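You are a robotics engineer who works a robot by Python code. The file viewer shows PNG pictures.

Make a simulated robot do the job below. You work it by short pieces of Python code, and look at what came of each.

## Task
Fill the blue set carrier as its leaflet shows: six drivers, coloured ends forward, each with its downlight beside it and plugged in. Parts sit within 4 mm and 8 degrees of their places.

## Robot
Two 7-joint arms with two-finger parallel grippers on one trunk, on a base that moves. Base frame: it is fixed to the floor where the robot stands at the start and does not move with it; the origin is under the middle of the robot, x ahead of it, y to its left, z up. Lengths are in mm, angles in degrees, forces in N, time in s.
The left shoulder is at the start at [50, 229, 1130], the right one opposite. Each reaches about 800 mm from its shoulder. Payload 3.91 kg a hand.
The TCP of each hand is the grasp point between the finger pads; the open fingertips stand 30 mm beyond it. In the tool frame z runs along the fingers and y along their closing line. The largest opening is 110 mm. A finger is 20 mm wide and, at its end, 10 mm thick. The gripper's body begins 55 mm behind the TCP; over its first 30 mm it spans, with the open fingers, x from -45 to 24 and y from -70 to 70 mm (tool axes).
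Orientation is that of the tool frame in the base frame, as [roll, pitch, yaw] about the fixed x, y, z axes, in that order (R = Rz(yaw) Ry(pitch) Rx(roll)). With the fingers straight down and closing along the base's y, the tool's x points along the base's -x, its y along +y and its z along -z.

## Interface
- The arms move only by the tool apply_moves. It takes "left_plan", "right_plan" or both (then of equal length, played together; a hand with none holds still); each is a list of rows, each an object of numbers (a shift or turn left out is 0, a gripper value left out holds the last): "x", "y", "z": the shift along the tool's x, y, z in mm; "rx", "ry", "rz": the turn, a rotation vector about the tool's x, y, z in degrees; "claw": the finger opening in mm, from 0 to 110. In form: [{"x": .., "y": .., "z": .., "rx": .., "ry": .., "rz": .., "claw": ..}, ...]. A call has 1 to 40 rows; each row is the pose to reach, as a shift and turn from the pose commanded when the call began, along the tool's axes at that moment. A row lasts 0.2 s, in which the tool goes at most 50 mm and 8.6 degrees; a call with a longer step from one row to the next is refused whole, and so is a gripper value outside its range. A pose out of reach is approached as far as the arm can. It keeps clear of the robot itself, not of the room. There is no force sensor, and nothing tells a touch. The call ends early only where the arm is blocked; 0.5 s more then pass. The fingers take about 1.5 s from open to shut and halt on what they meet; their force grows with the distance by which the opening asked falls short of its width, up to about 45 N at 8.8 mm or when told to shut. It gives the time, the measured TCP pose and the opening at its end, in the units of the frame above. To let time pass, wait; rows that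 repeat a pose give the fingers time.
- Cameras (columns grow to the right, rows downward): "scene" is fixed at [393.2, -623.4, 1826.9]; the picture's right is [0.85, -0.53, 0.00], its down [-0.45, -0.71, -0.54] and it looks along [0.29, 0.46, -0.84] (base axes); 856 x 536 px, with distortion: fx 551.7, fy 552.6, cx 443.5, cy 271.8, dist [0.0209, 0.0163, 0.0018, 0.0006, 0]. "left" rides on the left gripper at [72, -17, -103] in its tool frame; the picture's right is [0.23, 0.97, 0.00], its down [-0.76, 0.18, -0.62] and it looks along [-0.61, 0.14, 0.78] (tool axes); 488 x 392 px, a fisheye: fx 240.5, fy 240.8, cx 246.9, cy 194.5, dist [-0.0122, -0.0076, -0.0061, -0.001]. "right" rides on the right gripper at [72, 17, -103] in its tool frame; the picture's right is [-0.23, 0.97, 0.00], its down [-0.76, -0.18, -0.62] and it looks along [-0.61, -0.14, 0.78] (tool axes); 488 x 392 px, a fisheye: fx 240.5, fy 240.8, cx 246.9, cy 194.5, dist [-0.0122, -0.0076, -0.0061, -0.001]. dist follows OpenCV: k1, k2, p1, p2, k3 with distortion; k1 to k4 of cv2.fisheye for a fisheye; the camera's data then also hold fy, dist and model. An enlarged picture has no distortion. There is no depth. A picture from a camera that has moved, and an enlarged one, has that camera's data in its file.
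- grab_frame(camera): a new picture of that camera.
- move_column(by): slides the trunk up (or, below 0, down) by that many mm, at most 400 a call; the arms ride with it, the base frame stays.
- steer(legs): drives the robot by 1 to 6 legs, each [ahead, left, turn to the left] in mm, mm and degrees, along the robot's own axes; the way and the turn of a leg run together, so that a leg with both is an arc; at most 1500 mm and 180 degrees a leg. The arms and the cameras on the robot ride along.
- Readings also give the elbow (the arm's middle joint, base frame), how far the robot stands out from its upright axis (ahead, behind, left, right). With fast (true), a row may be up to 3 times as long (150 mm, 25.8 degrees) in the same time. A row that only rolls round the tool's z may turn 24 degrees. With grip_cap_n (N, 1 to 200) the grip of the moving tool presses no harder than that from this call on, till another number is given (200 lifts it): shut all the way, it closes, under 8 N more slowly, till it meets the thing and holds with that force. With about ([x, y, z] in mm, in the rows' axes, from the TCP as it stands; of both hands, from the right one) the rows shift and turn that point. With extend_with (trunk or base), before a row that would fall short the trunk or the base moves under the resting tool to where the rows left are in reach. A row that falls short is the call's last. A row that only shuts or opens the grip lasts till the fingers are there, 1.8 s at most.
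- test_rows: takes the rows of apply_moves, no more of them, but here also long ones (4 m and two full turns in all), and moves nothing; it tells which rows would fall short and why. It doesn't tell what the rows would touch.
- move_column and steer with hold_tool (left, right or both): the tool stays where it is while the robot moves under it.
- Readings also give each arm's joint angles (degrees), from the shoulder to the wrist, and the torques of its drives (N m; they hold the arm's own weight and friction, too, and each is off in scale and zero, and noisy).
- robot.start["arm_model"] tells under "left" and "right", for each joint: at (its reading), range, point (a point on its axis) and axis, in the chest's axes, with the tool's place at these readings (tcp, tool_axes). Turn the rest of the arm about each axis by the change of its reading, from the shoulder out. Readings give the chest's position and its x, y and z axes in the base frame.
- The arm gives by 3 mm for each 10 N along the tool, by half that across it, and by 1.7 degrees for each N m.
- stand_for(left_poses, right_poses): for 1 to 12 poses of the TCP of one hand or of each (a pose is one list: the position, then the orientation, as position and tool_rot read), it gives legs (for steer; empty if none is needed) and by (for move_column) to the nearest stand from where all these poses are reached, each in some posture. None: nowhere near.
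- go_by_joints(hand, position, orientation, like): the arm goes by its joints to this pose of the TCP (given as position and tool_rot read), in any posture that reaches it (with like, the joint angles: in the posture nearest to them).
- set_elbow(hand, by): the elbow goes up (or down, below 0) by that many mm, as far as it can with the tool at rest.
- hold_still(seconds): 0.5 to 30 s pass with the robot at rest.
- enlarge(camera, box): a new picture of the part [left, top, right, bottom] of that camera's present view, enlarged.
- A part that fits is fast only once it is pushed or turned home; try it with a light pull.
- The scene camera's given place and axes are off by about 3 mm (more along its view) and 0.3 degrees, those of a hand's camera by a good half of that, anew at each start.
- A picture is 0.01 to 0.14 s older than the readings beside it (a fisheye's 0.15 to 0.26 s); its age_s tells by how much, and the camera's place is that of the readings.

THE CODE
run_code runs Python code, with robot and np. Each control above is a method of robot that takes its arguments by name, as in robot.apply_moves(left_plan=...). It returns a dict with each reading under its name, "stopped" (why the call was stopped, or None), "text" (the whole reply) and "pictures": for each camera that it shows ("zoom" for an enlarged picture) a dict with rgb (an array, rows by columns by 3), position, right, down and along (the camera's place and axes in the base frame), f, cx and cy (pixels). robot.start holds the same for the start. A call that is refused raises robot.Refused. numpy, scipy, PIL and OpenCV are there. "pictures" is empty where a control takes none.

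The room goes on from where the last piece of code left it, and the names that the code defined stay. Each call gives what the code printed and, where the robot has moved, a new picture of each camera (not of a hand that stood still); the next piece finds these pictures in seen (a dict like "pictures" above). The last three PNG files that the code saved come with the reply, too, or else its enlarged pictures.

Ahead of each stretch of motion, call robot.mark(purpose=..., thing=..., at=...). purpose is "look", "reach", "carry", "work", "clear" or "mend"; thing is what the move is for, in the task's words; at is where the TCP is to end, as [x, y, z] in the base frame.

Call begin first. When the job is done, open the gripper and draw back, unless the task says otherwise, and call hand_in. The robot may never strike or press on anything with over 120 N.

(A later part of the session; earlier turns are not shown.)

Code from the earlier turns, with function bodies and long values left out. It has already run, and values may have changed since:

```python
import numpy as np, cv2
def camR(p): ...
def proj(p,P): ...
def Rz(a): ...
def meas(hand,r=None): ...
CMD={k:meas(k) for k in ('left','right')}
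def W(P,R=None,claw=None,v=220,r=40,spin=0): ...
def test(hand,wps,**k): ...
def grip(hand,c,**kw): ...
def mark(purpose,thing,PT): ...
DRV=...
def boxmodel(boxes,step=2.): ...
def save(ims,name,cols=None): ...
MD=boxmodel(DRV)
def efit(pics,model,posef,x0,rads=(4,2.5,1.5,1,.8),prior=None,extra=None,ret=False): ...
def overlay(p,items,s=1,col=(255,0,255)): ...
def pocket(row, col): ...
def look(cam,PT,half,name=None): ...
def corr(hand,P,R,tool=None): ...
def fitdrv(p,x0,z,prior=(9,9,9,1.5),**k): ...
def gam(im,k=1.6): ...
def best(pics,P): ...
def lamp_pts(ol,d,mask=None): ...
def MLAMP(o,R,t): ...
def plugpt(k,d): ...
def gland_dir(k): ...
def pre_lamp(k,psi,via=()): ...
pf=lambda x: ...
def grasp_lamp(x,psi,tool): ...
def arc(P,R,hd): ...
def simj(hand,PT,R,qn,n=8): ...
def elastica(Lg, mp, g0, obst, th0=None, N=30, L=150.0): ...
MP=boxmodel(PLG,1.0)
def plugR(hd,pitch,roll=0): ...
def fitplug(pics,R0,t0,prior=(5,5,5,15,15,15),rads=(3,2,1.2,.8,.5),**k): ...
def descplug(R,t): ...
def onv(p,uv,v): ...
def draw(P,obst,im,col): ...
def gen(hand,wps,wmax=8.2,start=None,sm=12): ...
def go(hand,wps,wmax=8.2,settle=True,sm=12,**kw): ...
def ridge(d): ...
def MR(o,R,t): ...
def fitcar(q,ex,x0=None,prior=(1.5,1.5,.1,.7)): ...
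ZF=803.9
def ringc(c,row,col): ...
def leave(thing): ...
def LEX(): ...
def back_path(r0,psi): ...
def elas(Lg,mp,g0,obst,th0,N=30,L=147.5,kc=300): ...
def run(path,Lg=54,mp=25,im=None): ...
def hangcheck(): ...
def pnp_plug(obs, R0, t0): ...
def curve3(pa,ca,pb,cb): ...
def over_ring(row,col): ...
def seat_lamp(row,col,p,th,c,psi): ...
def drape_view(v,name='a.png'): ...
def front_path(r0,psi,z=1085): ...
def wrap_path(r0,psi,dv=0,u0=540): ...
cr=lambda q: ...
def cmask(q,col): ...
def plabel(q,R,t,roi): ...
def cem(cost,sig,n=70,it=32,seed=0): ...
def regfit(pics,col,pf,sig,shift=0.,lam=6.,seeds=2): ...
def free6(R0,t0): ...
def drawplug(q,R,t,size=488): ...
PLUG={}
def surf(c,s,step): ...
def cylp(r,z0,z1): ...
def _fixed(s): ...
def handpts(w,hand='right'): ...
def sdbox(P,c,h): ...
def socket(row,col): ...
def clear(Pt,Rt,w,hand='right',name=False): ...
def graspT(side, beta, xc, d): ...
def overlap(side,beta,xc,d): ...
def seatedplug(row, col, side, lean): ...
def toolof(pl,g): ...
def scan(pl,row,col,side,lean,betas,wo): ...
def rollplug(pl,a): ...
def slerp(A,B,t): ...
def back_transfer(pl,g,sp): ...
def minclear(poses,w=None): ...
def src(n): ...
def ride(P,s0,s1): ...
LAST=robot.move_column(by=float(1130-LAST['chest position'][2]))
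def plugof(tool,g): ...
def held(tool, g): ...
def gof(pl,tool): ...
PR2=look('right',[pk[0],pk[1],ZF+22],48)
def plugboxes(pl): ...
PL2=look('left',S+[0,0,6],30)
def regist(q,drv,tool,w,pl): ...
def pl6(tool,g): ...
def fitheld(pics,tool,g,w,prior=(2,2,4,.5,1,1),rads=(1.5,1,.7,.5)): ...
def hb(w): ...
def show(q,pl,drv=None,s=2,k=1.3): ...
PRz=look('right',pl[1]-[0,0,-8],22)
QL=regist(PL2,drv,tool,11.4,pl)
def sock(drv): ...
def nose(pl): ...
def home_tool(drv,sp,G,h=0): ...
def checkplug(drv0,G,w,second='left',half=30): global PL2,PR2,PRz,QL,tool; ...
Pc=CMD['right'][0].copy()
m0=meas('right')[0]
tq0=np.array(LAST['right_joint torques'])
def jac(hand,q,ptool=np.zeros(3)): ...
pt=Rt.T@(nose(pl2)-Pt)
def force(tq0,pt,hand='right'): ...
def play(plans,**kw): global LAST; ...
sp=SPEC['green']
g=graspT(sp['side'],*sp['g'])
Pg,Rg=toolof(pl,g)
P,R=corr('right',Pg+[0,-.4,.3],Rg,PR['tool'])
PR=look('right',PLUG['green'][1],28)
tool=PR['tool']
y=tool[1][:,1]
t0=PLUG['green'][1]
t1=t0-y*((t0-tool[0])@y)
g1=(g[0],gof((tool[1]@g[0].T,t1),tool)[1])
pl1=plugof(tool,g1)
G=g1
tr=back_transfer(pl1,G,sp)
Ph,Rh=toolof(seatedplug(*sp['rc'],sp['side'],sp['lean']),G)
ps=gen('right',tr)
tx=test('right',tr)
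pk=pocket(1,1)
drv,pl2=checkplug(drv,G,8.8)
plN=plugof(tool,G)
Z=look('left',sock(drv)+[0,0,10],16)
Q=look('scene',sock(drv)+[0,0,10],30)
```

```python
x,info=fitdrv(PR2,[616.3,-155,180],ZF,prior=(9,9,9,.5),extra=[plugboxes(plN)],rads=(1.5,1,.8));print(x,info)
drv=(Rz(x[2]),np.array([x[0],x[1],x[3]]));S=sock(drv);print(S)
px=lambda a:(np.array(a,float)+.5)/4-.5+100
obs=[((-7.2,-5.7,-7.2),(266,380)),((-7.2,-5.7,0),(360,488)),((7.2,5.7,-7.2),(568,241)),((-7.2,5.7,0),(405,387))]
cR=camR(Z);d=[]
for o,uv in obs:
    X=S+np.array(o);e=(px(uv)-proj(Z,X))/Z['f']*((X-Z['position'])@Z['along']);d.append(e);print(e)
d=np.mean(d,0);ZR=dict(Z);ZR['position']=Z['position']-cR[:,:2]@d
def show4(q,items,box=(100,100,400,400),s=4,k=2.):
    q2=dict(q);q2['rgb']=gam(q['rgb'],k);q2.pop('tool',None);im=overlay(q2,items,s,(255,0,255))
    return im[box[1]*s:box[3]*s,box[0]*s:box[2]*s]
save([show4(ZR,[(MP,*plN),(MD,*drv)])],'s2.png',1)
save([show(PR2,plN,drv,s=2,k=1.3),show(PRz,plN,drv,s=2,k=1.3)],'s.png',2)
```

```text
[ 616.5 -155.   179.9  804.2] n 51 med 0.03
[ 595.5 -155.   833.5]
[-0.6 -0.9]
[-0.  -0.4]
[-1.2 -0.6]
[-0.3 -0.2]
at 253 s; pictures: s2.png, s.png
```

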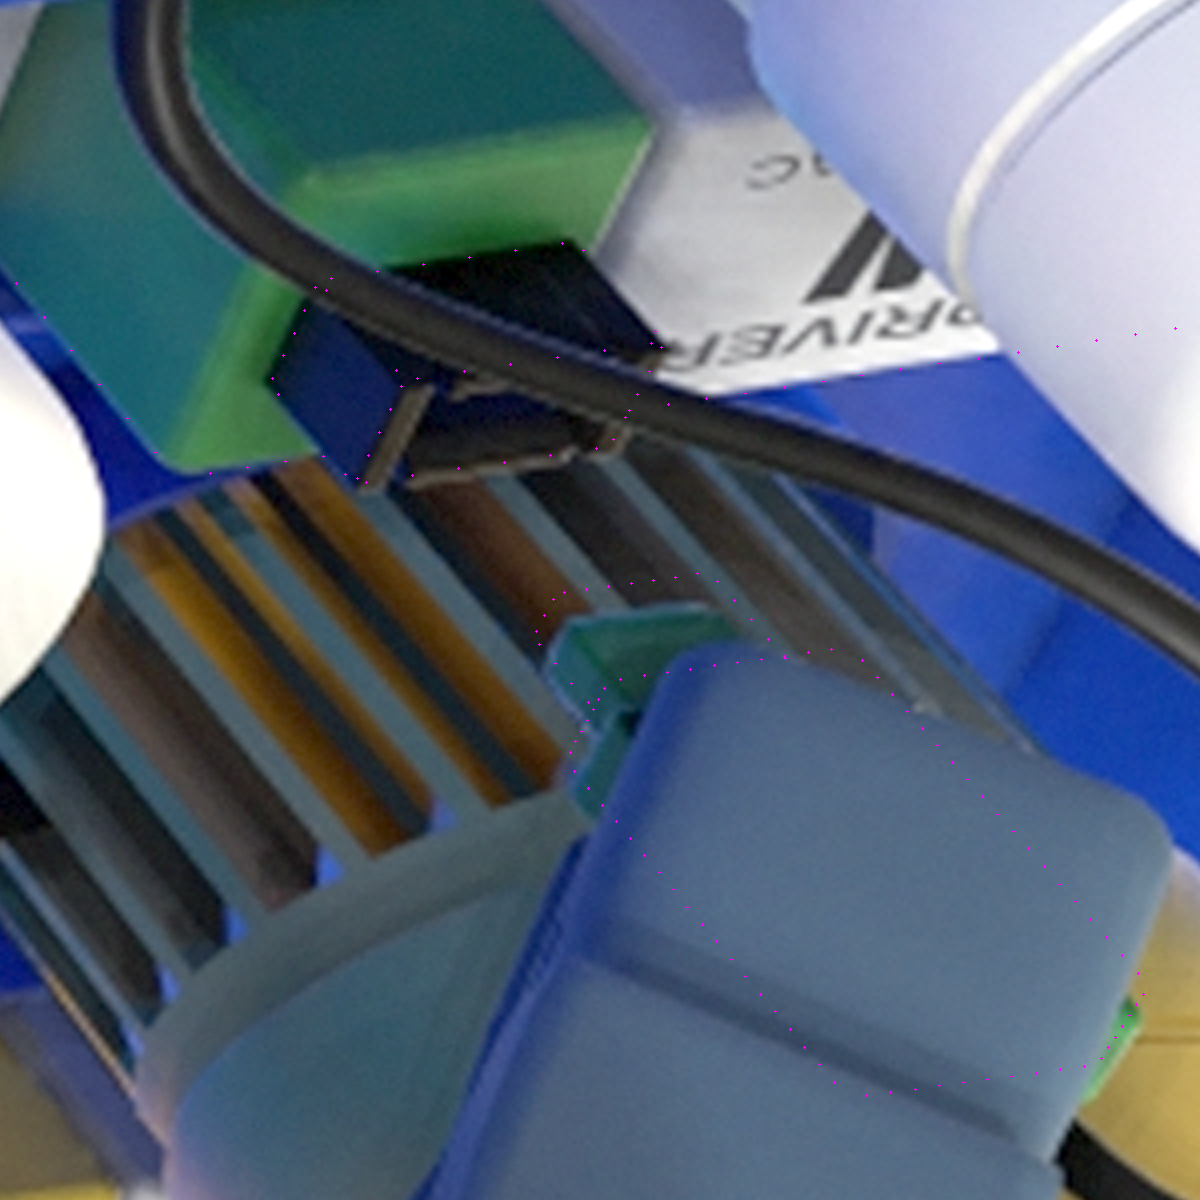

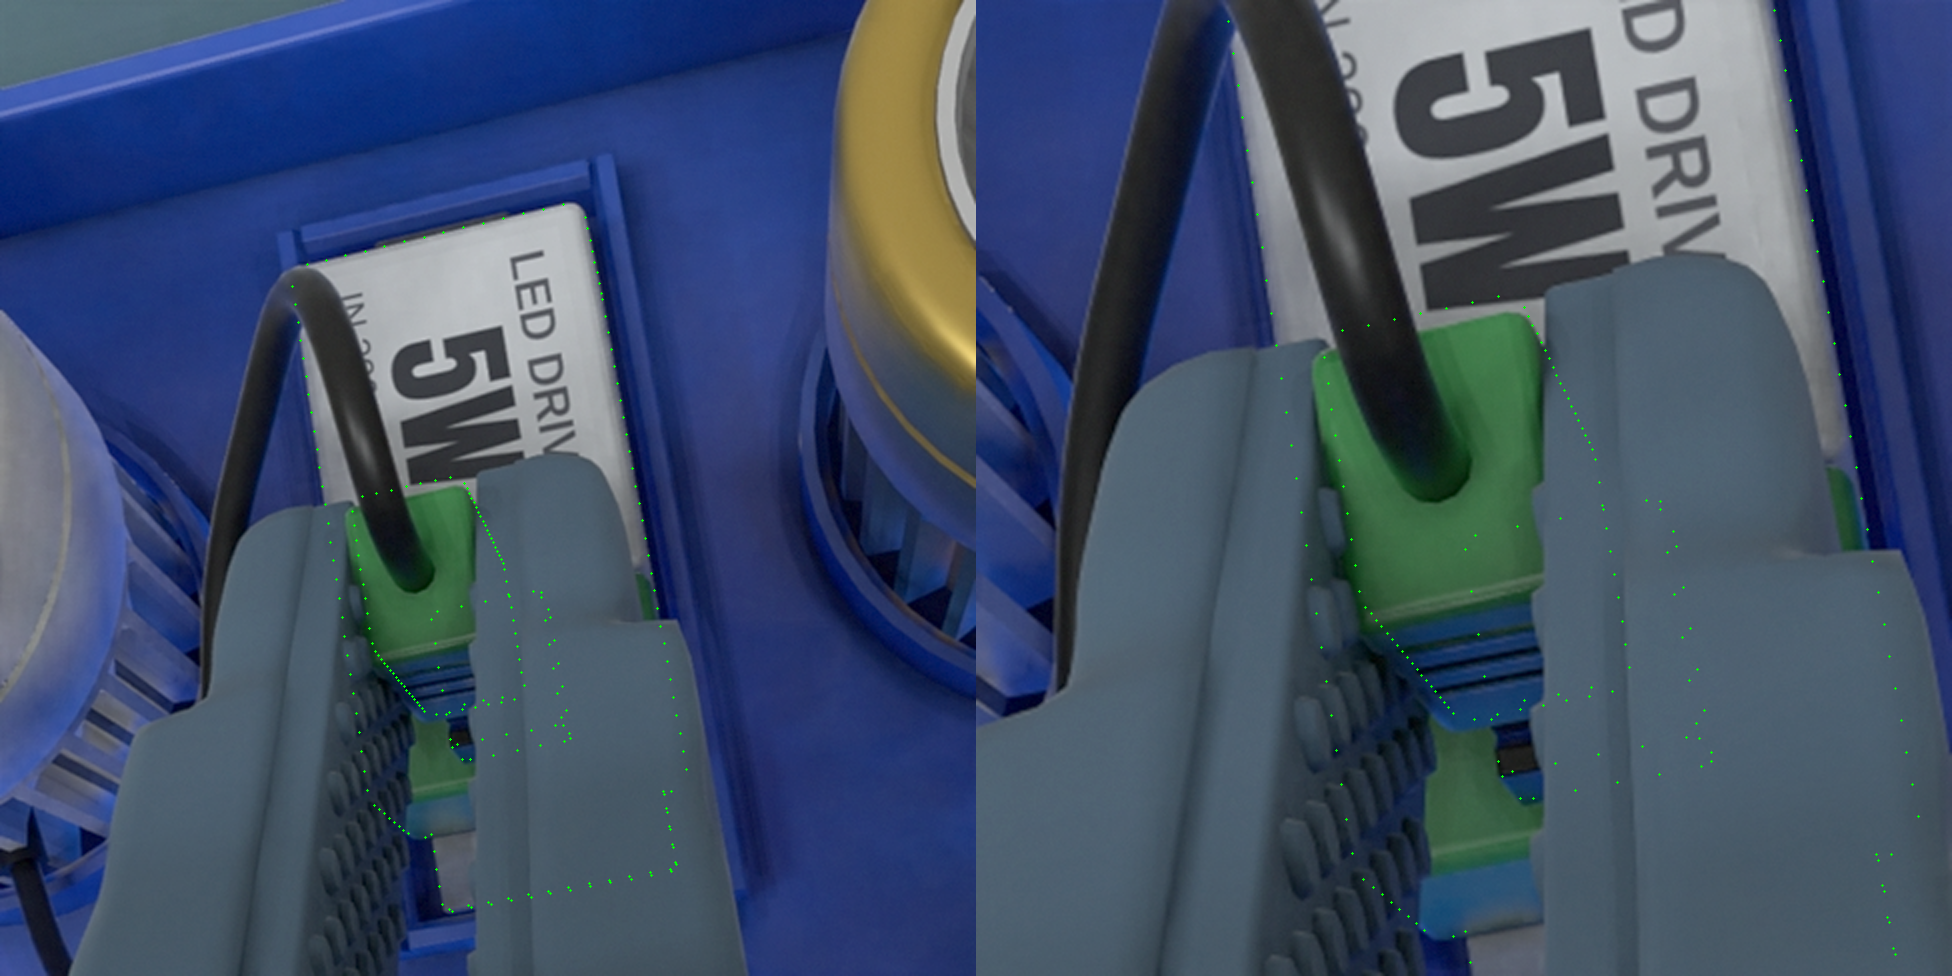

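```python
G2=gof((plN[0],plN[1]+[-.7,.3,1.6]),tool)
pl2=fitheld([PRz,ZR],tool,G2,8.8,prior=(1,1,2,.3,.5,.5),rads=(.8,.6,.5))
print(descplug(*pl2),'nose-socket',nose(pl2)-S)
save([show4(ZR,[(MP,*pl2)],s=3),show(PRz,pl2,None,s=2,k=1.3)],'s.png',2)
G3=gof(pl2,tool);Ph,Rh=home_tool(drv,sp,G3);print(G3[1],Ph,clear(Ph-[2.8,.6,0],Rh,8.8,name=True))
```

```text
held [-0.  -0.   0.2  0.1 -0.  -0. ] n 39 med 0.10
c [ 592.1 -154.6  865.4] nose [0.01, -0.0, -1.0] tilt-from-down 0.4 wide [-1.0, 0.0, -0.01] nose-socket [-3.3  0.4 13.9]
[-17.5  20.1  -0.2] [ 575.4 -155.2  862. ] (np.float64(1.0), 'sock11')
at 253 s; pictures: s.png
```

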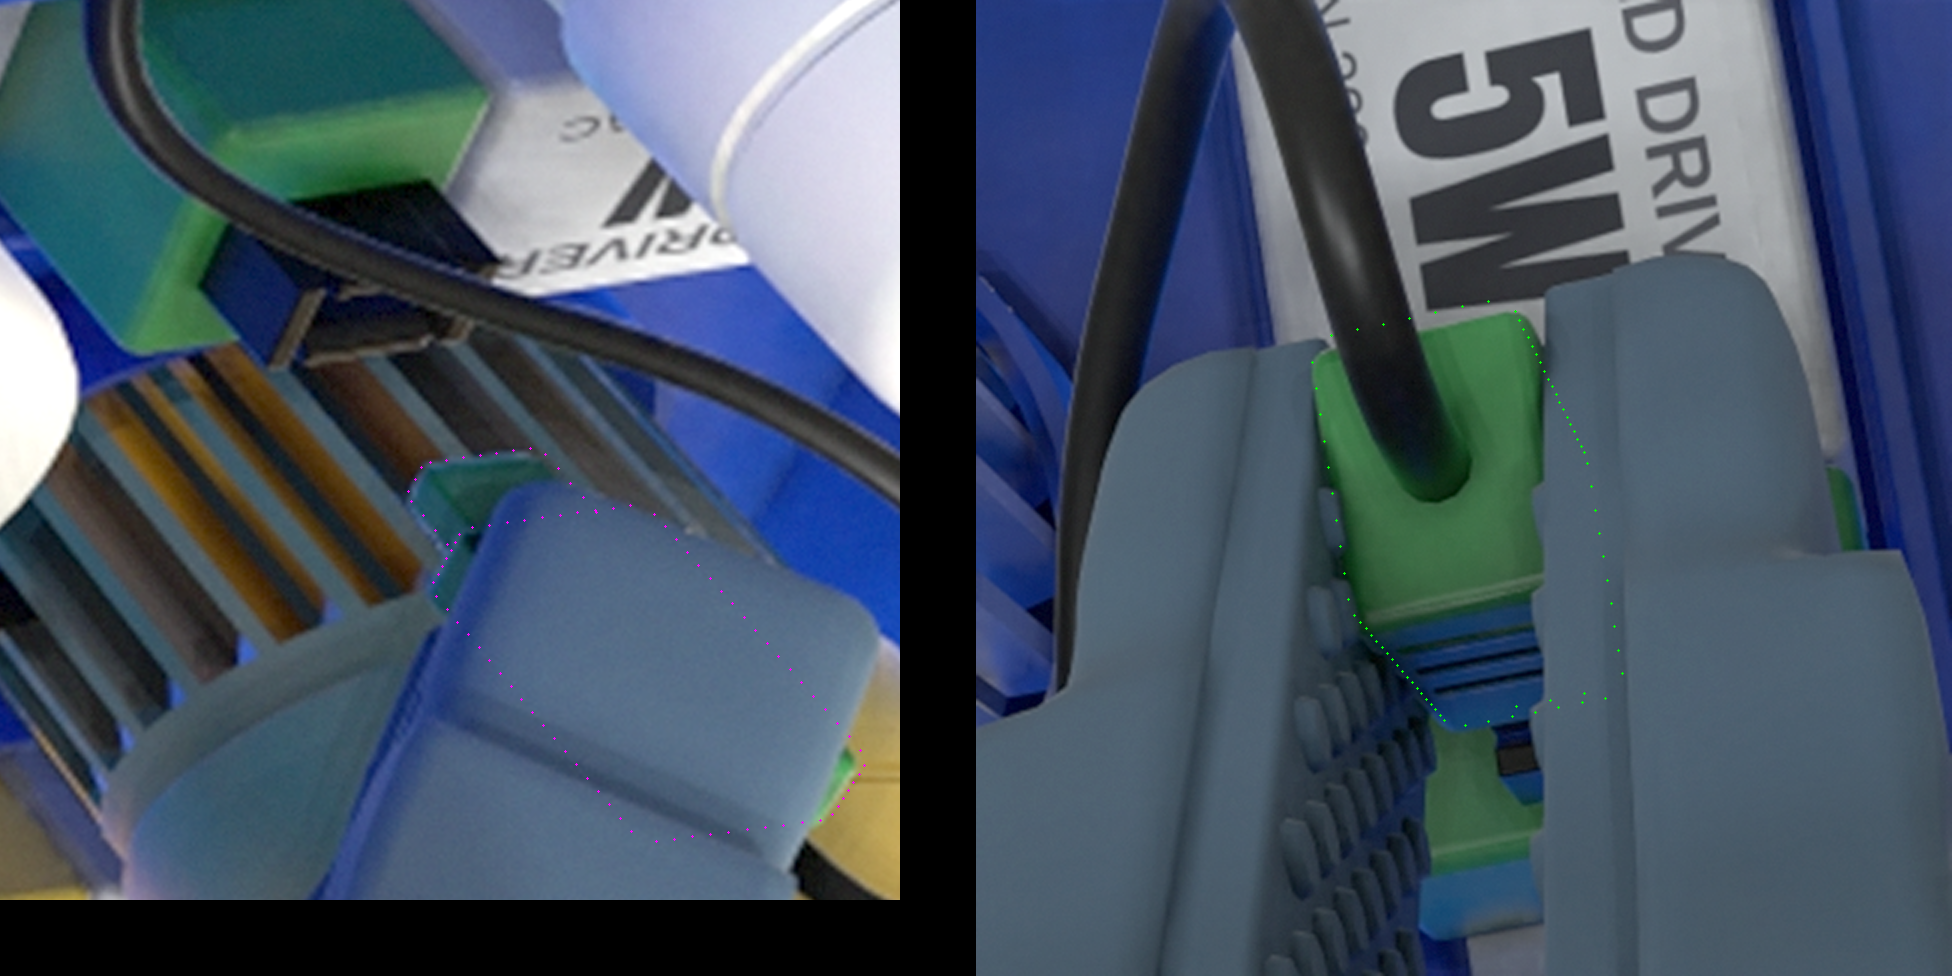

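```python
G=G3
P,R=corr('right',*home_tool(drv,sp,G,8.5),tool);print(P-CMD['right'][0])
go('right',[W(P,R,v=40)])
def checkplug(drv0,G,w,second='left',half=30,prior=(1,1,2,.3,.5,.5),rads=(1.,.7,.5),off=None):
    global PR2,PRz,QL,PL2,tool
    PR2=look('right',drv0[1]+[0,0,22],48);tool=PR2['tool'];pl=plugof(tool,G)
    yaw=np.degrees(np.arctan2(drv0[0][1,0],drv0[0][0,0]));best=None
    for du in (-2.5,0,2.5):
      for dv in (-1.5,1.5):
        x,info=fitdrv(PR2,[drv0[1][0]+du,drv0[1][1]+dv,yaw],drv0[1][2],prior=(9,9,9,.5),extra=[plugboxes(pl)],rads=(2,1.2,.8))
        sc=int(info.split()[1])
        if best is None or sc>best[0]: best=(sc,x,info)
    x,info=best[1:];print('drv',x,info)
    drv=(Rz(x[2]),np.array([x[0],x[1],x[3]]))
    PRz=look('right',pl[1]+[0,0,4],22);PL2=look(second,sock(drv)+[0,0,6],half if second=='left' else 22)
    q=dict(PL2)
    if off is not None: q['position']=q['position']-camR(q)[:,:2]@off
    cR=camR(q);Rd,td=drv
    xx,info=efit([q],MS,lambda x:(Rd,td+cR[:,:2]@x),[0,0],rads=(2,1.2,.8),prior=[4,4],extra=[plugboxes(pl),(hb(w),tool[1],tool[0])])
    q['position']=q['position']-cR[:,:2]@xx;print('regist',xx,info);QL=q
    pl2=fitheld([PRz,QL],tool,G,w,prior=prior,rads=rads)
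    print(descplug(*pl2),'nose',nose(pl2),'socket',sock(drv),'nose-socket',nose(pl2)-sock(drv))
    save([show(PRz,pl2,drv),show(QL,pl2,drv,k=1.7)],'s.png',2);return drv,pl2
_DS=[dict(DRV[0],edges=False),DRV[1],DRV[2]]
_MS=boxmodel(_DS,1.)
def MS(o,R,t):
    Pl,Tl=_MS(o,R,t);k=(Pl[:,2]>17)&(Pl[:,0]>0);return Pl[k],Tl[k]
drv,pl2=checkplug(drv,G,8.8,off=d)
```

```text
[  3.5  -0.3 -12.3]
right t 254.3 at [ 574.5 -154.8  869.9] err [-0.8  1.2 -0.1] [0.07, 0.1, -0.17] w 8.7 q [  90.   35. -116.  117. -149.   81.  113.] chest z 1130.0
drv [ 619.7 -154.9  180.   804.5] n 56 med 0.04
regist [-1.  0.] n 80 med 0.24
held [-0.2  0.2  0.7  0.   0.   0. ] n 32 med 0.07
c [ 595.1 -154.5  853.1] nose [0.01, 0.0, -1.0] tilt-from-down 0.4 wide [-1.0, 0.0, -0.01] nose [ 595.2 -154.5  835.1] socket [ 598.7 -154.9  833.8] nose-socket [-3.5  0.5  1.2]
at 254 s; pictures: scene, right, s.png
```

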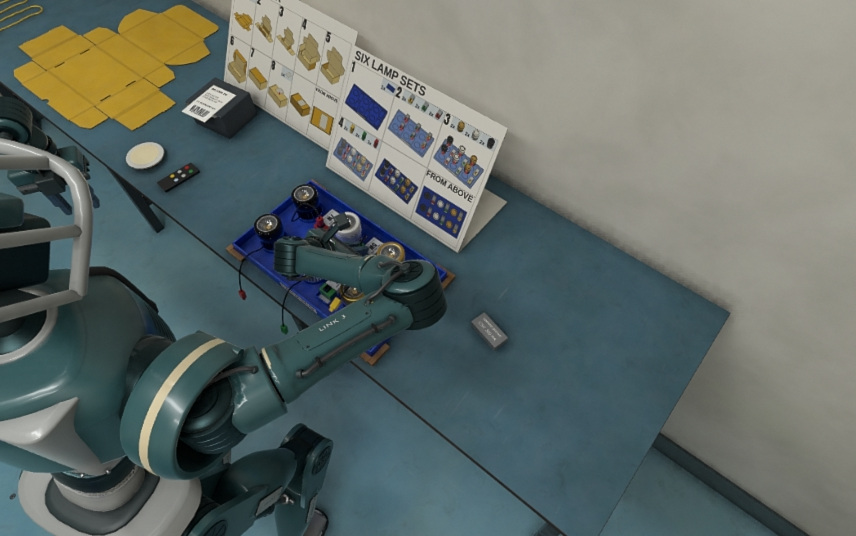

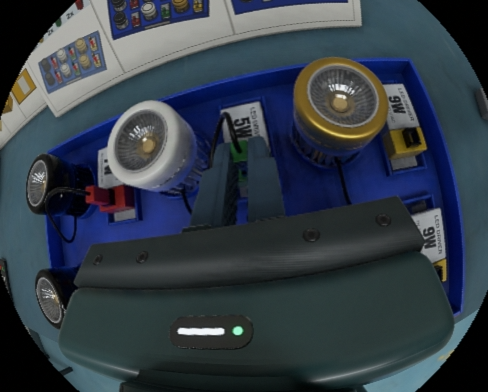

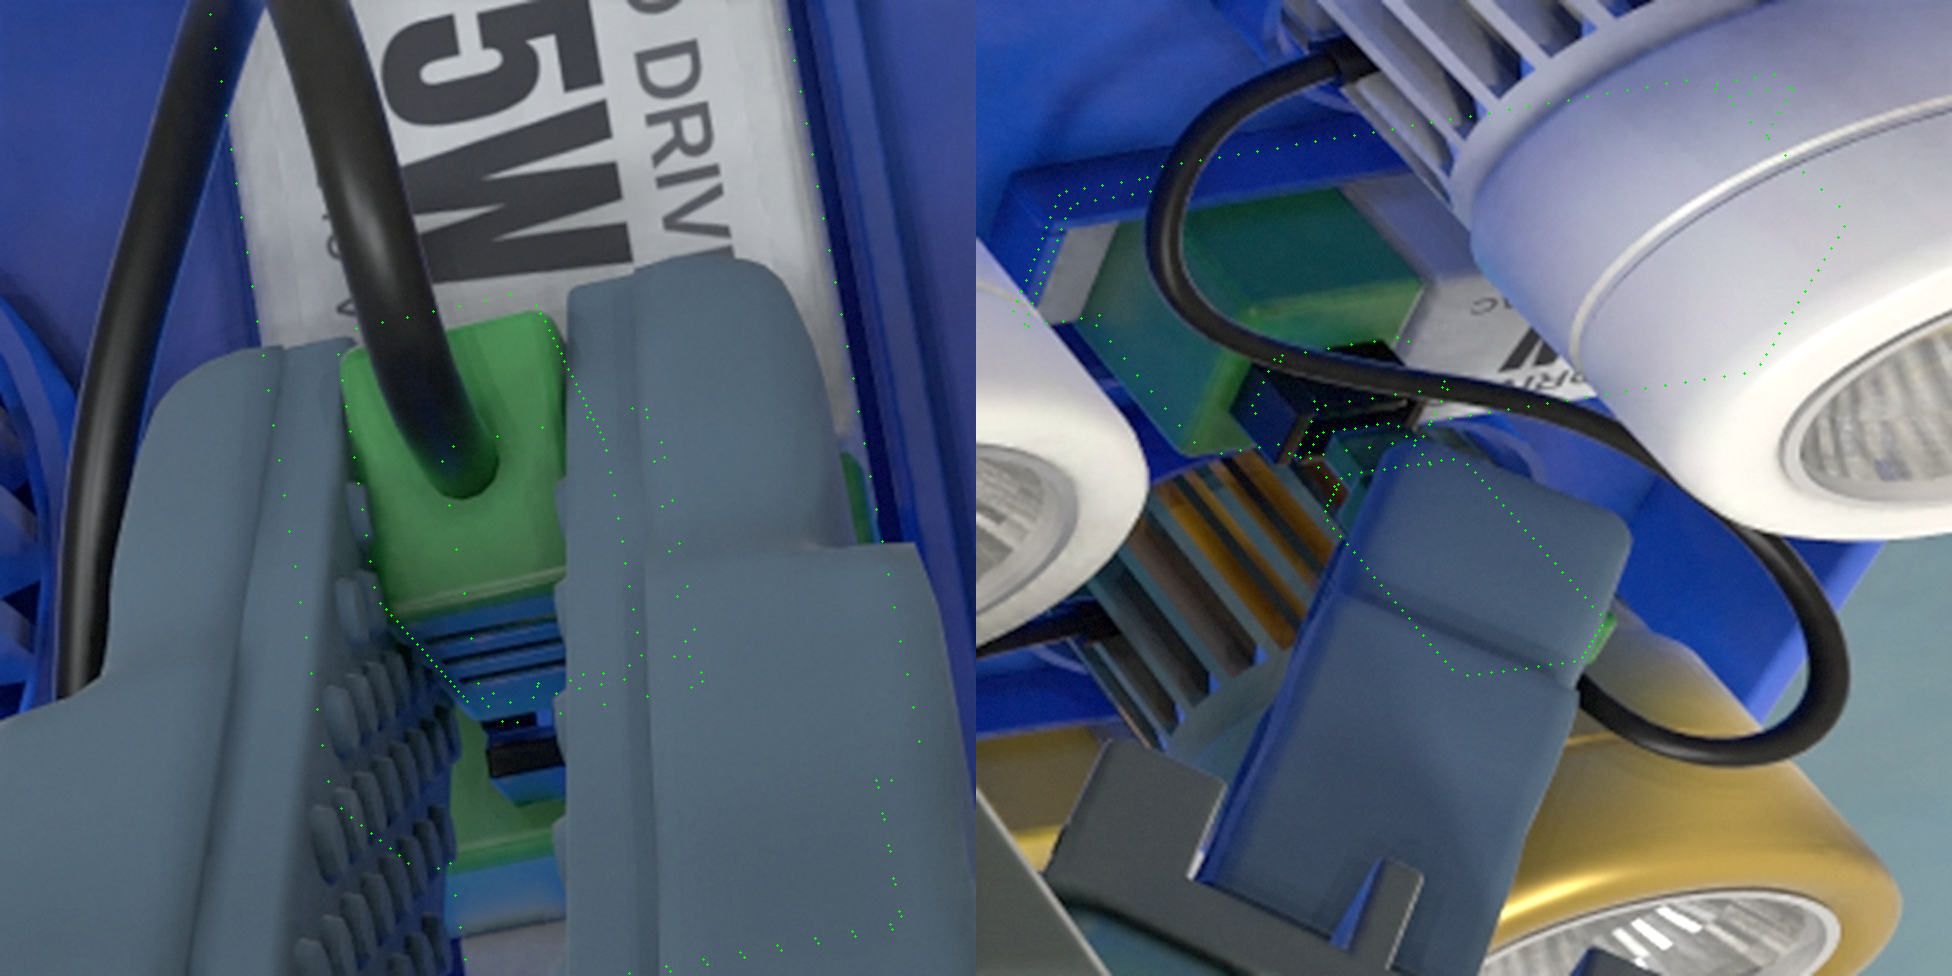

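```python
def checkplug(drv0,G,w,second='left',half=30,prior=(1,1,2,.3,.5,.5),rads=(1.,.7,.5),off=None,drads=(1.5,1,.8),wide=False):
    global PR2,PRz,QL,PL2,tool,OFF
    PR2=look('right',drv0[1]+[0,0,22],48);tool=PR2['tool'];pl=plugof(tool,G)
    yaw=np.degrees(np.arctan2(drv0[0][1,0],drv0[0][0,0]))
    x,info=fitdrv(PR2,[*drv0[1][:2],yaw],drv0[1][2],prior=(9,9,9,.5),extra=[plugboxes(pl)],rads=drads);print('drv',x,info)
    drv=(Rz(x[2]),np.array([x[0],x[1],x[3]]))
    PRz=look('right',pl[1]+[0,0,4],22);PL2=look(second,sock(drv)+[0,0,6],half if second=='left' else 22)
    q=dict(PL2);off=np.zeros(2) if off is None else np.array(off)
    q['position']=q['position']-camR(q)[:,:2]@off
    cR=camR(q);Rd,td=drv
    xx,info=efit([q],MS,lambda x:(Rd,td+cR[:,:2]@x),[0,0],rads=(2,1.2,.8),prior=[4,4],extra=[plugboxes(pl),(hb(w),tool[1],tool[0])])
    q['position']=q['position']-cR[:,:2]@xx;OFF=off+xx;print('regist',OFF,info);QL=q
    pl2=fitheld([PRz,QL],tool,G,w,prior=prior,rads=rads)
    print(descplug(*pl2),'nose',nose(pl2),'socket',sock(drv),'nose-socket',nose(pl2)-sock(drv))
    save([show(PR2 if wide else PRz,pl2,drv),show(QL,pl2,drv,k=1.7)],'s.png',2);return drv,pl2
drv,pl2=checkplug((Rz(180),np.array([616.4,-155,804.2])),G,8.8,off=d)
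```

```text
drv [ 615.3 -154.9  179.8  804.5] n 53 med 0.03
regist [ 0.7 -0.6] n 90 med 0.27
held [-0.5 -0.7  0.9  0.   0.   0. ] n 36 med 0.08
c [ 594.1 -154.5  853.3] nose [0.01, 0.0, -1.0] tilt-from-down 0.6 wide [-1.0, 0.0, -0.01] nose [ 594.3 -154.5  835.3] socket [ 594.3 -154.8  833.8] nose-socket [-0.   0.3  1.5]
at 254 s; pictures: s.png
```

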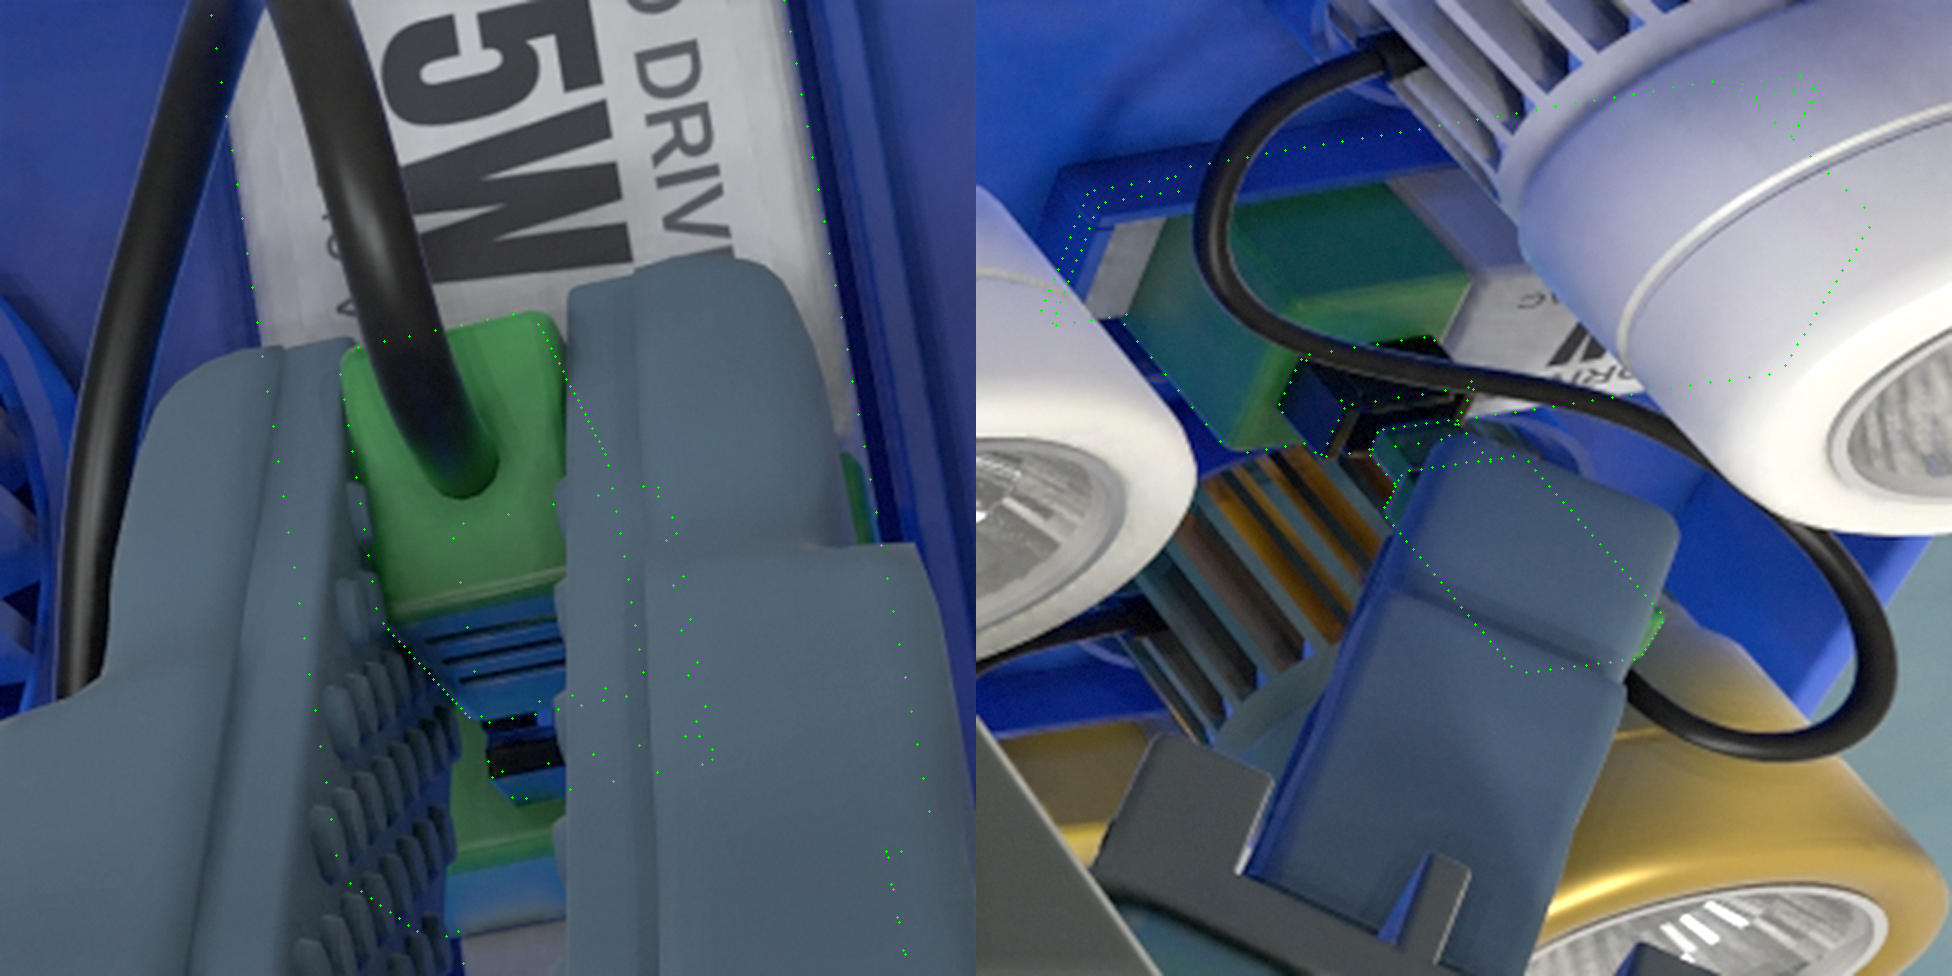

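```python
def press(thing,depth,over):
    global Pc,m0,tq0,pt
    Pc=CMD['right'][0].copy();m0=meas('right')[0];tq0=np.array(LAST['right_joint torques']);pt=tool[1].T@(nose(pl2)-tool[0])
    mark('work',thing,Pc-[0,0,depth])
    go('right',[W(Pc-[0,0,depth+over],v=20)],sm=6)
    print('moved',meas('right')[0]-m0);force(tq0,pt)
G=gof(pl2,tool)
press('green plug into the back green driver',7.7,11.5)
drv2,pl2=checkplug(drv,G,8.8,off=OFF)
```

```text
right t 256.0 at [ 574.8 -154.7  861.7] err [-0.6  1.3 10.9] [0.19, -1.3, -0.32] w 8.7 q [  88.   35. -116.  116. -152.   82.  115.] chest z 1131.2
moved [ 0.3  0.1 -8.2]
F [-2.8 -3.3 17.6] resid 1.27
drv [ 615.6 -154.9  179.7  804.7] n 53 med 0.02
regist [-1.2 -0.1] n 45 med 0.22
held [-0.6 -0.1  0.8  0.1  0.   0. ] n 35 med 0.09
c [ 594.  -154.5  846.2] nose [0.05, 0.0, -1.0] tilt-from-down 2.8 wide [-1.0, 0.01, -0.05] nose [ 594.9 -154.4  828.2] socket [ 594.6 -154.7  834. ] nose-socket [ 0.3  0.3 -5.8]
at 256 s; pictures: scene, right, s.png
```

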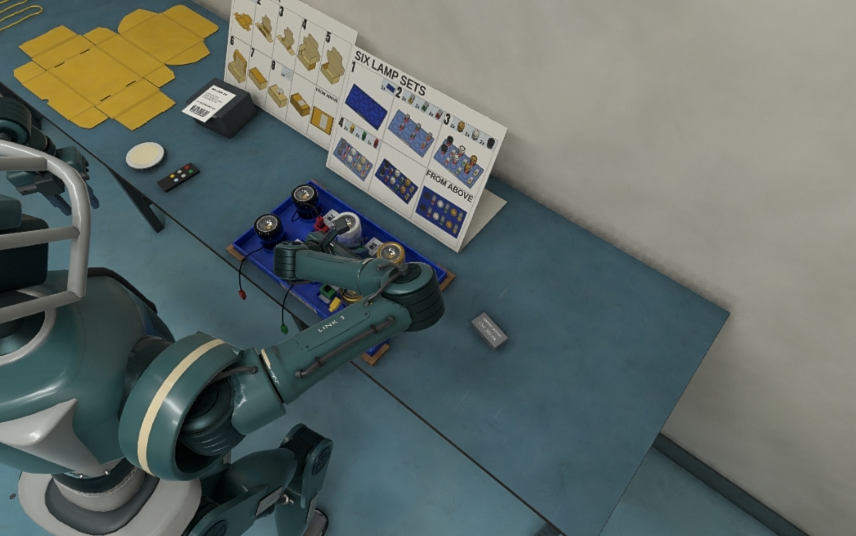

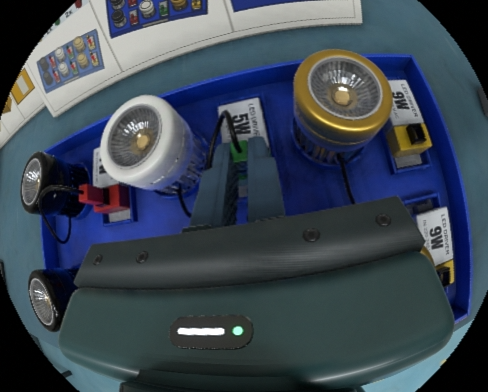

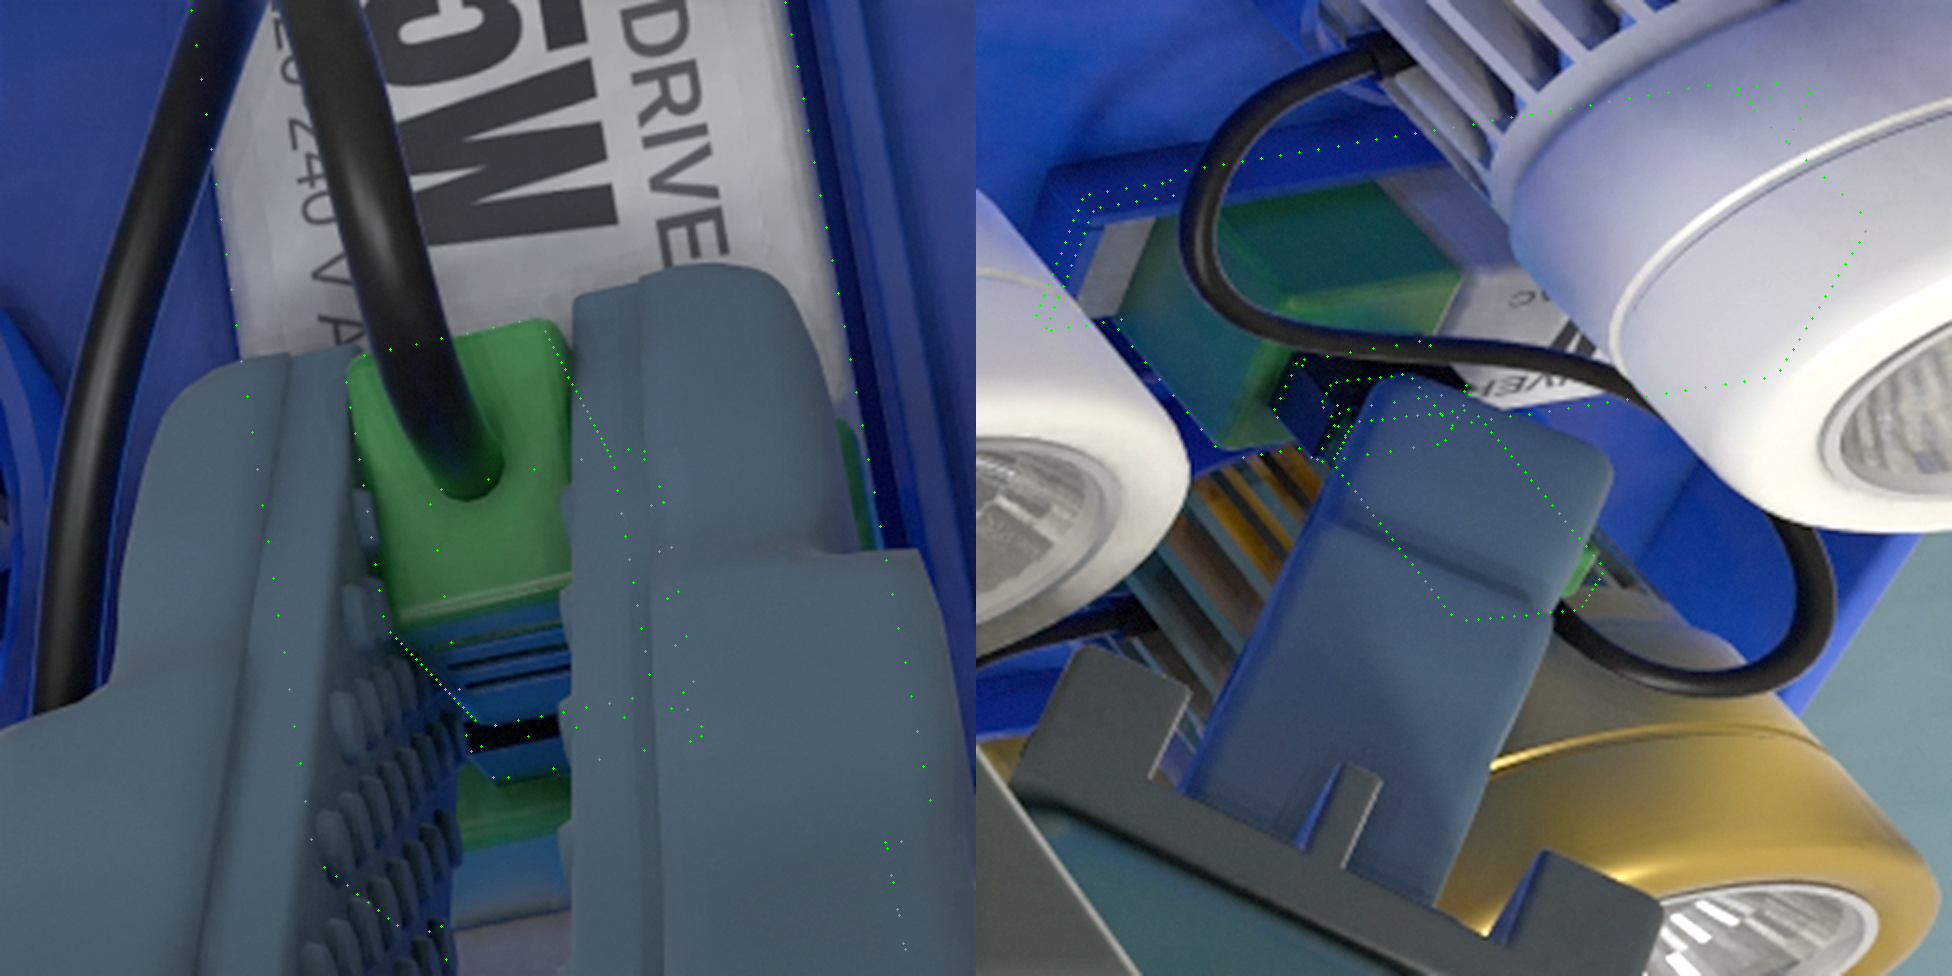

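```python
def pull(thing,depth,up=3.3):
    mark('work',thing+': light pull to check it holds',Pc-[0,0,depth-up])
    go('right',[W(Pc-[0,0,depth-up],v=35)],sm=6);print('moved',meas('right')[0]-m0);force(tq0,pt)
Z2=look('left',sock(drv)+[0,0,5],16);A2=PRz
pull('green plug',7.7)
Z3=look('left',sock(drv)+[0,0,5],16)
drv3,pl3=checkplug((drv2[0],drv2[1]+[0,0,3]),G,8.8,off=OFF)
save([cv2.resize(gam(z_['rgb'],2.1)[60:400,80:400],None,fx=3,fy=3,interpolation=cv2.INTER_CUBIC) for z_ in (Z2,Z3)],'s2.png',2)
```

```text
right t 257.1 at [ 575.  -155.3  865.5] err [-0.4  0.7 -0.1] [0.14, 0.2, -0.09] w 8.7 q [  89.   35. -116.  117. -150.   81.  113.] chest z 1130.5
moved [ 0.5 -0.5 -4.4]
F [ 0.6  1.5 -2.6] resid 0.42
drv [ 614.8 -155.5  179.9  808.3] n 54 med 0.03
regist [-0.7 -1.8] n 46 med 0.21
held [ 0.9  0.2 -0.4 -0.   0.  -0. ] n 38 med 0.06
c [ 593.9 -155.1  848.3] nose [0.0, 0.0, -1.0] tilt-from-down 0.3 wide [-1.0, 0.0, -0.0] nose [ 593.9 -155.1  830.3] socket [ 593.8 -155.5  837.6] nose-socket [ 0.2  0.4 -7.3]
at 257 s; pictures: scene, right, s.png, s2.png
```

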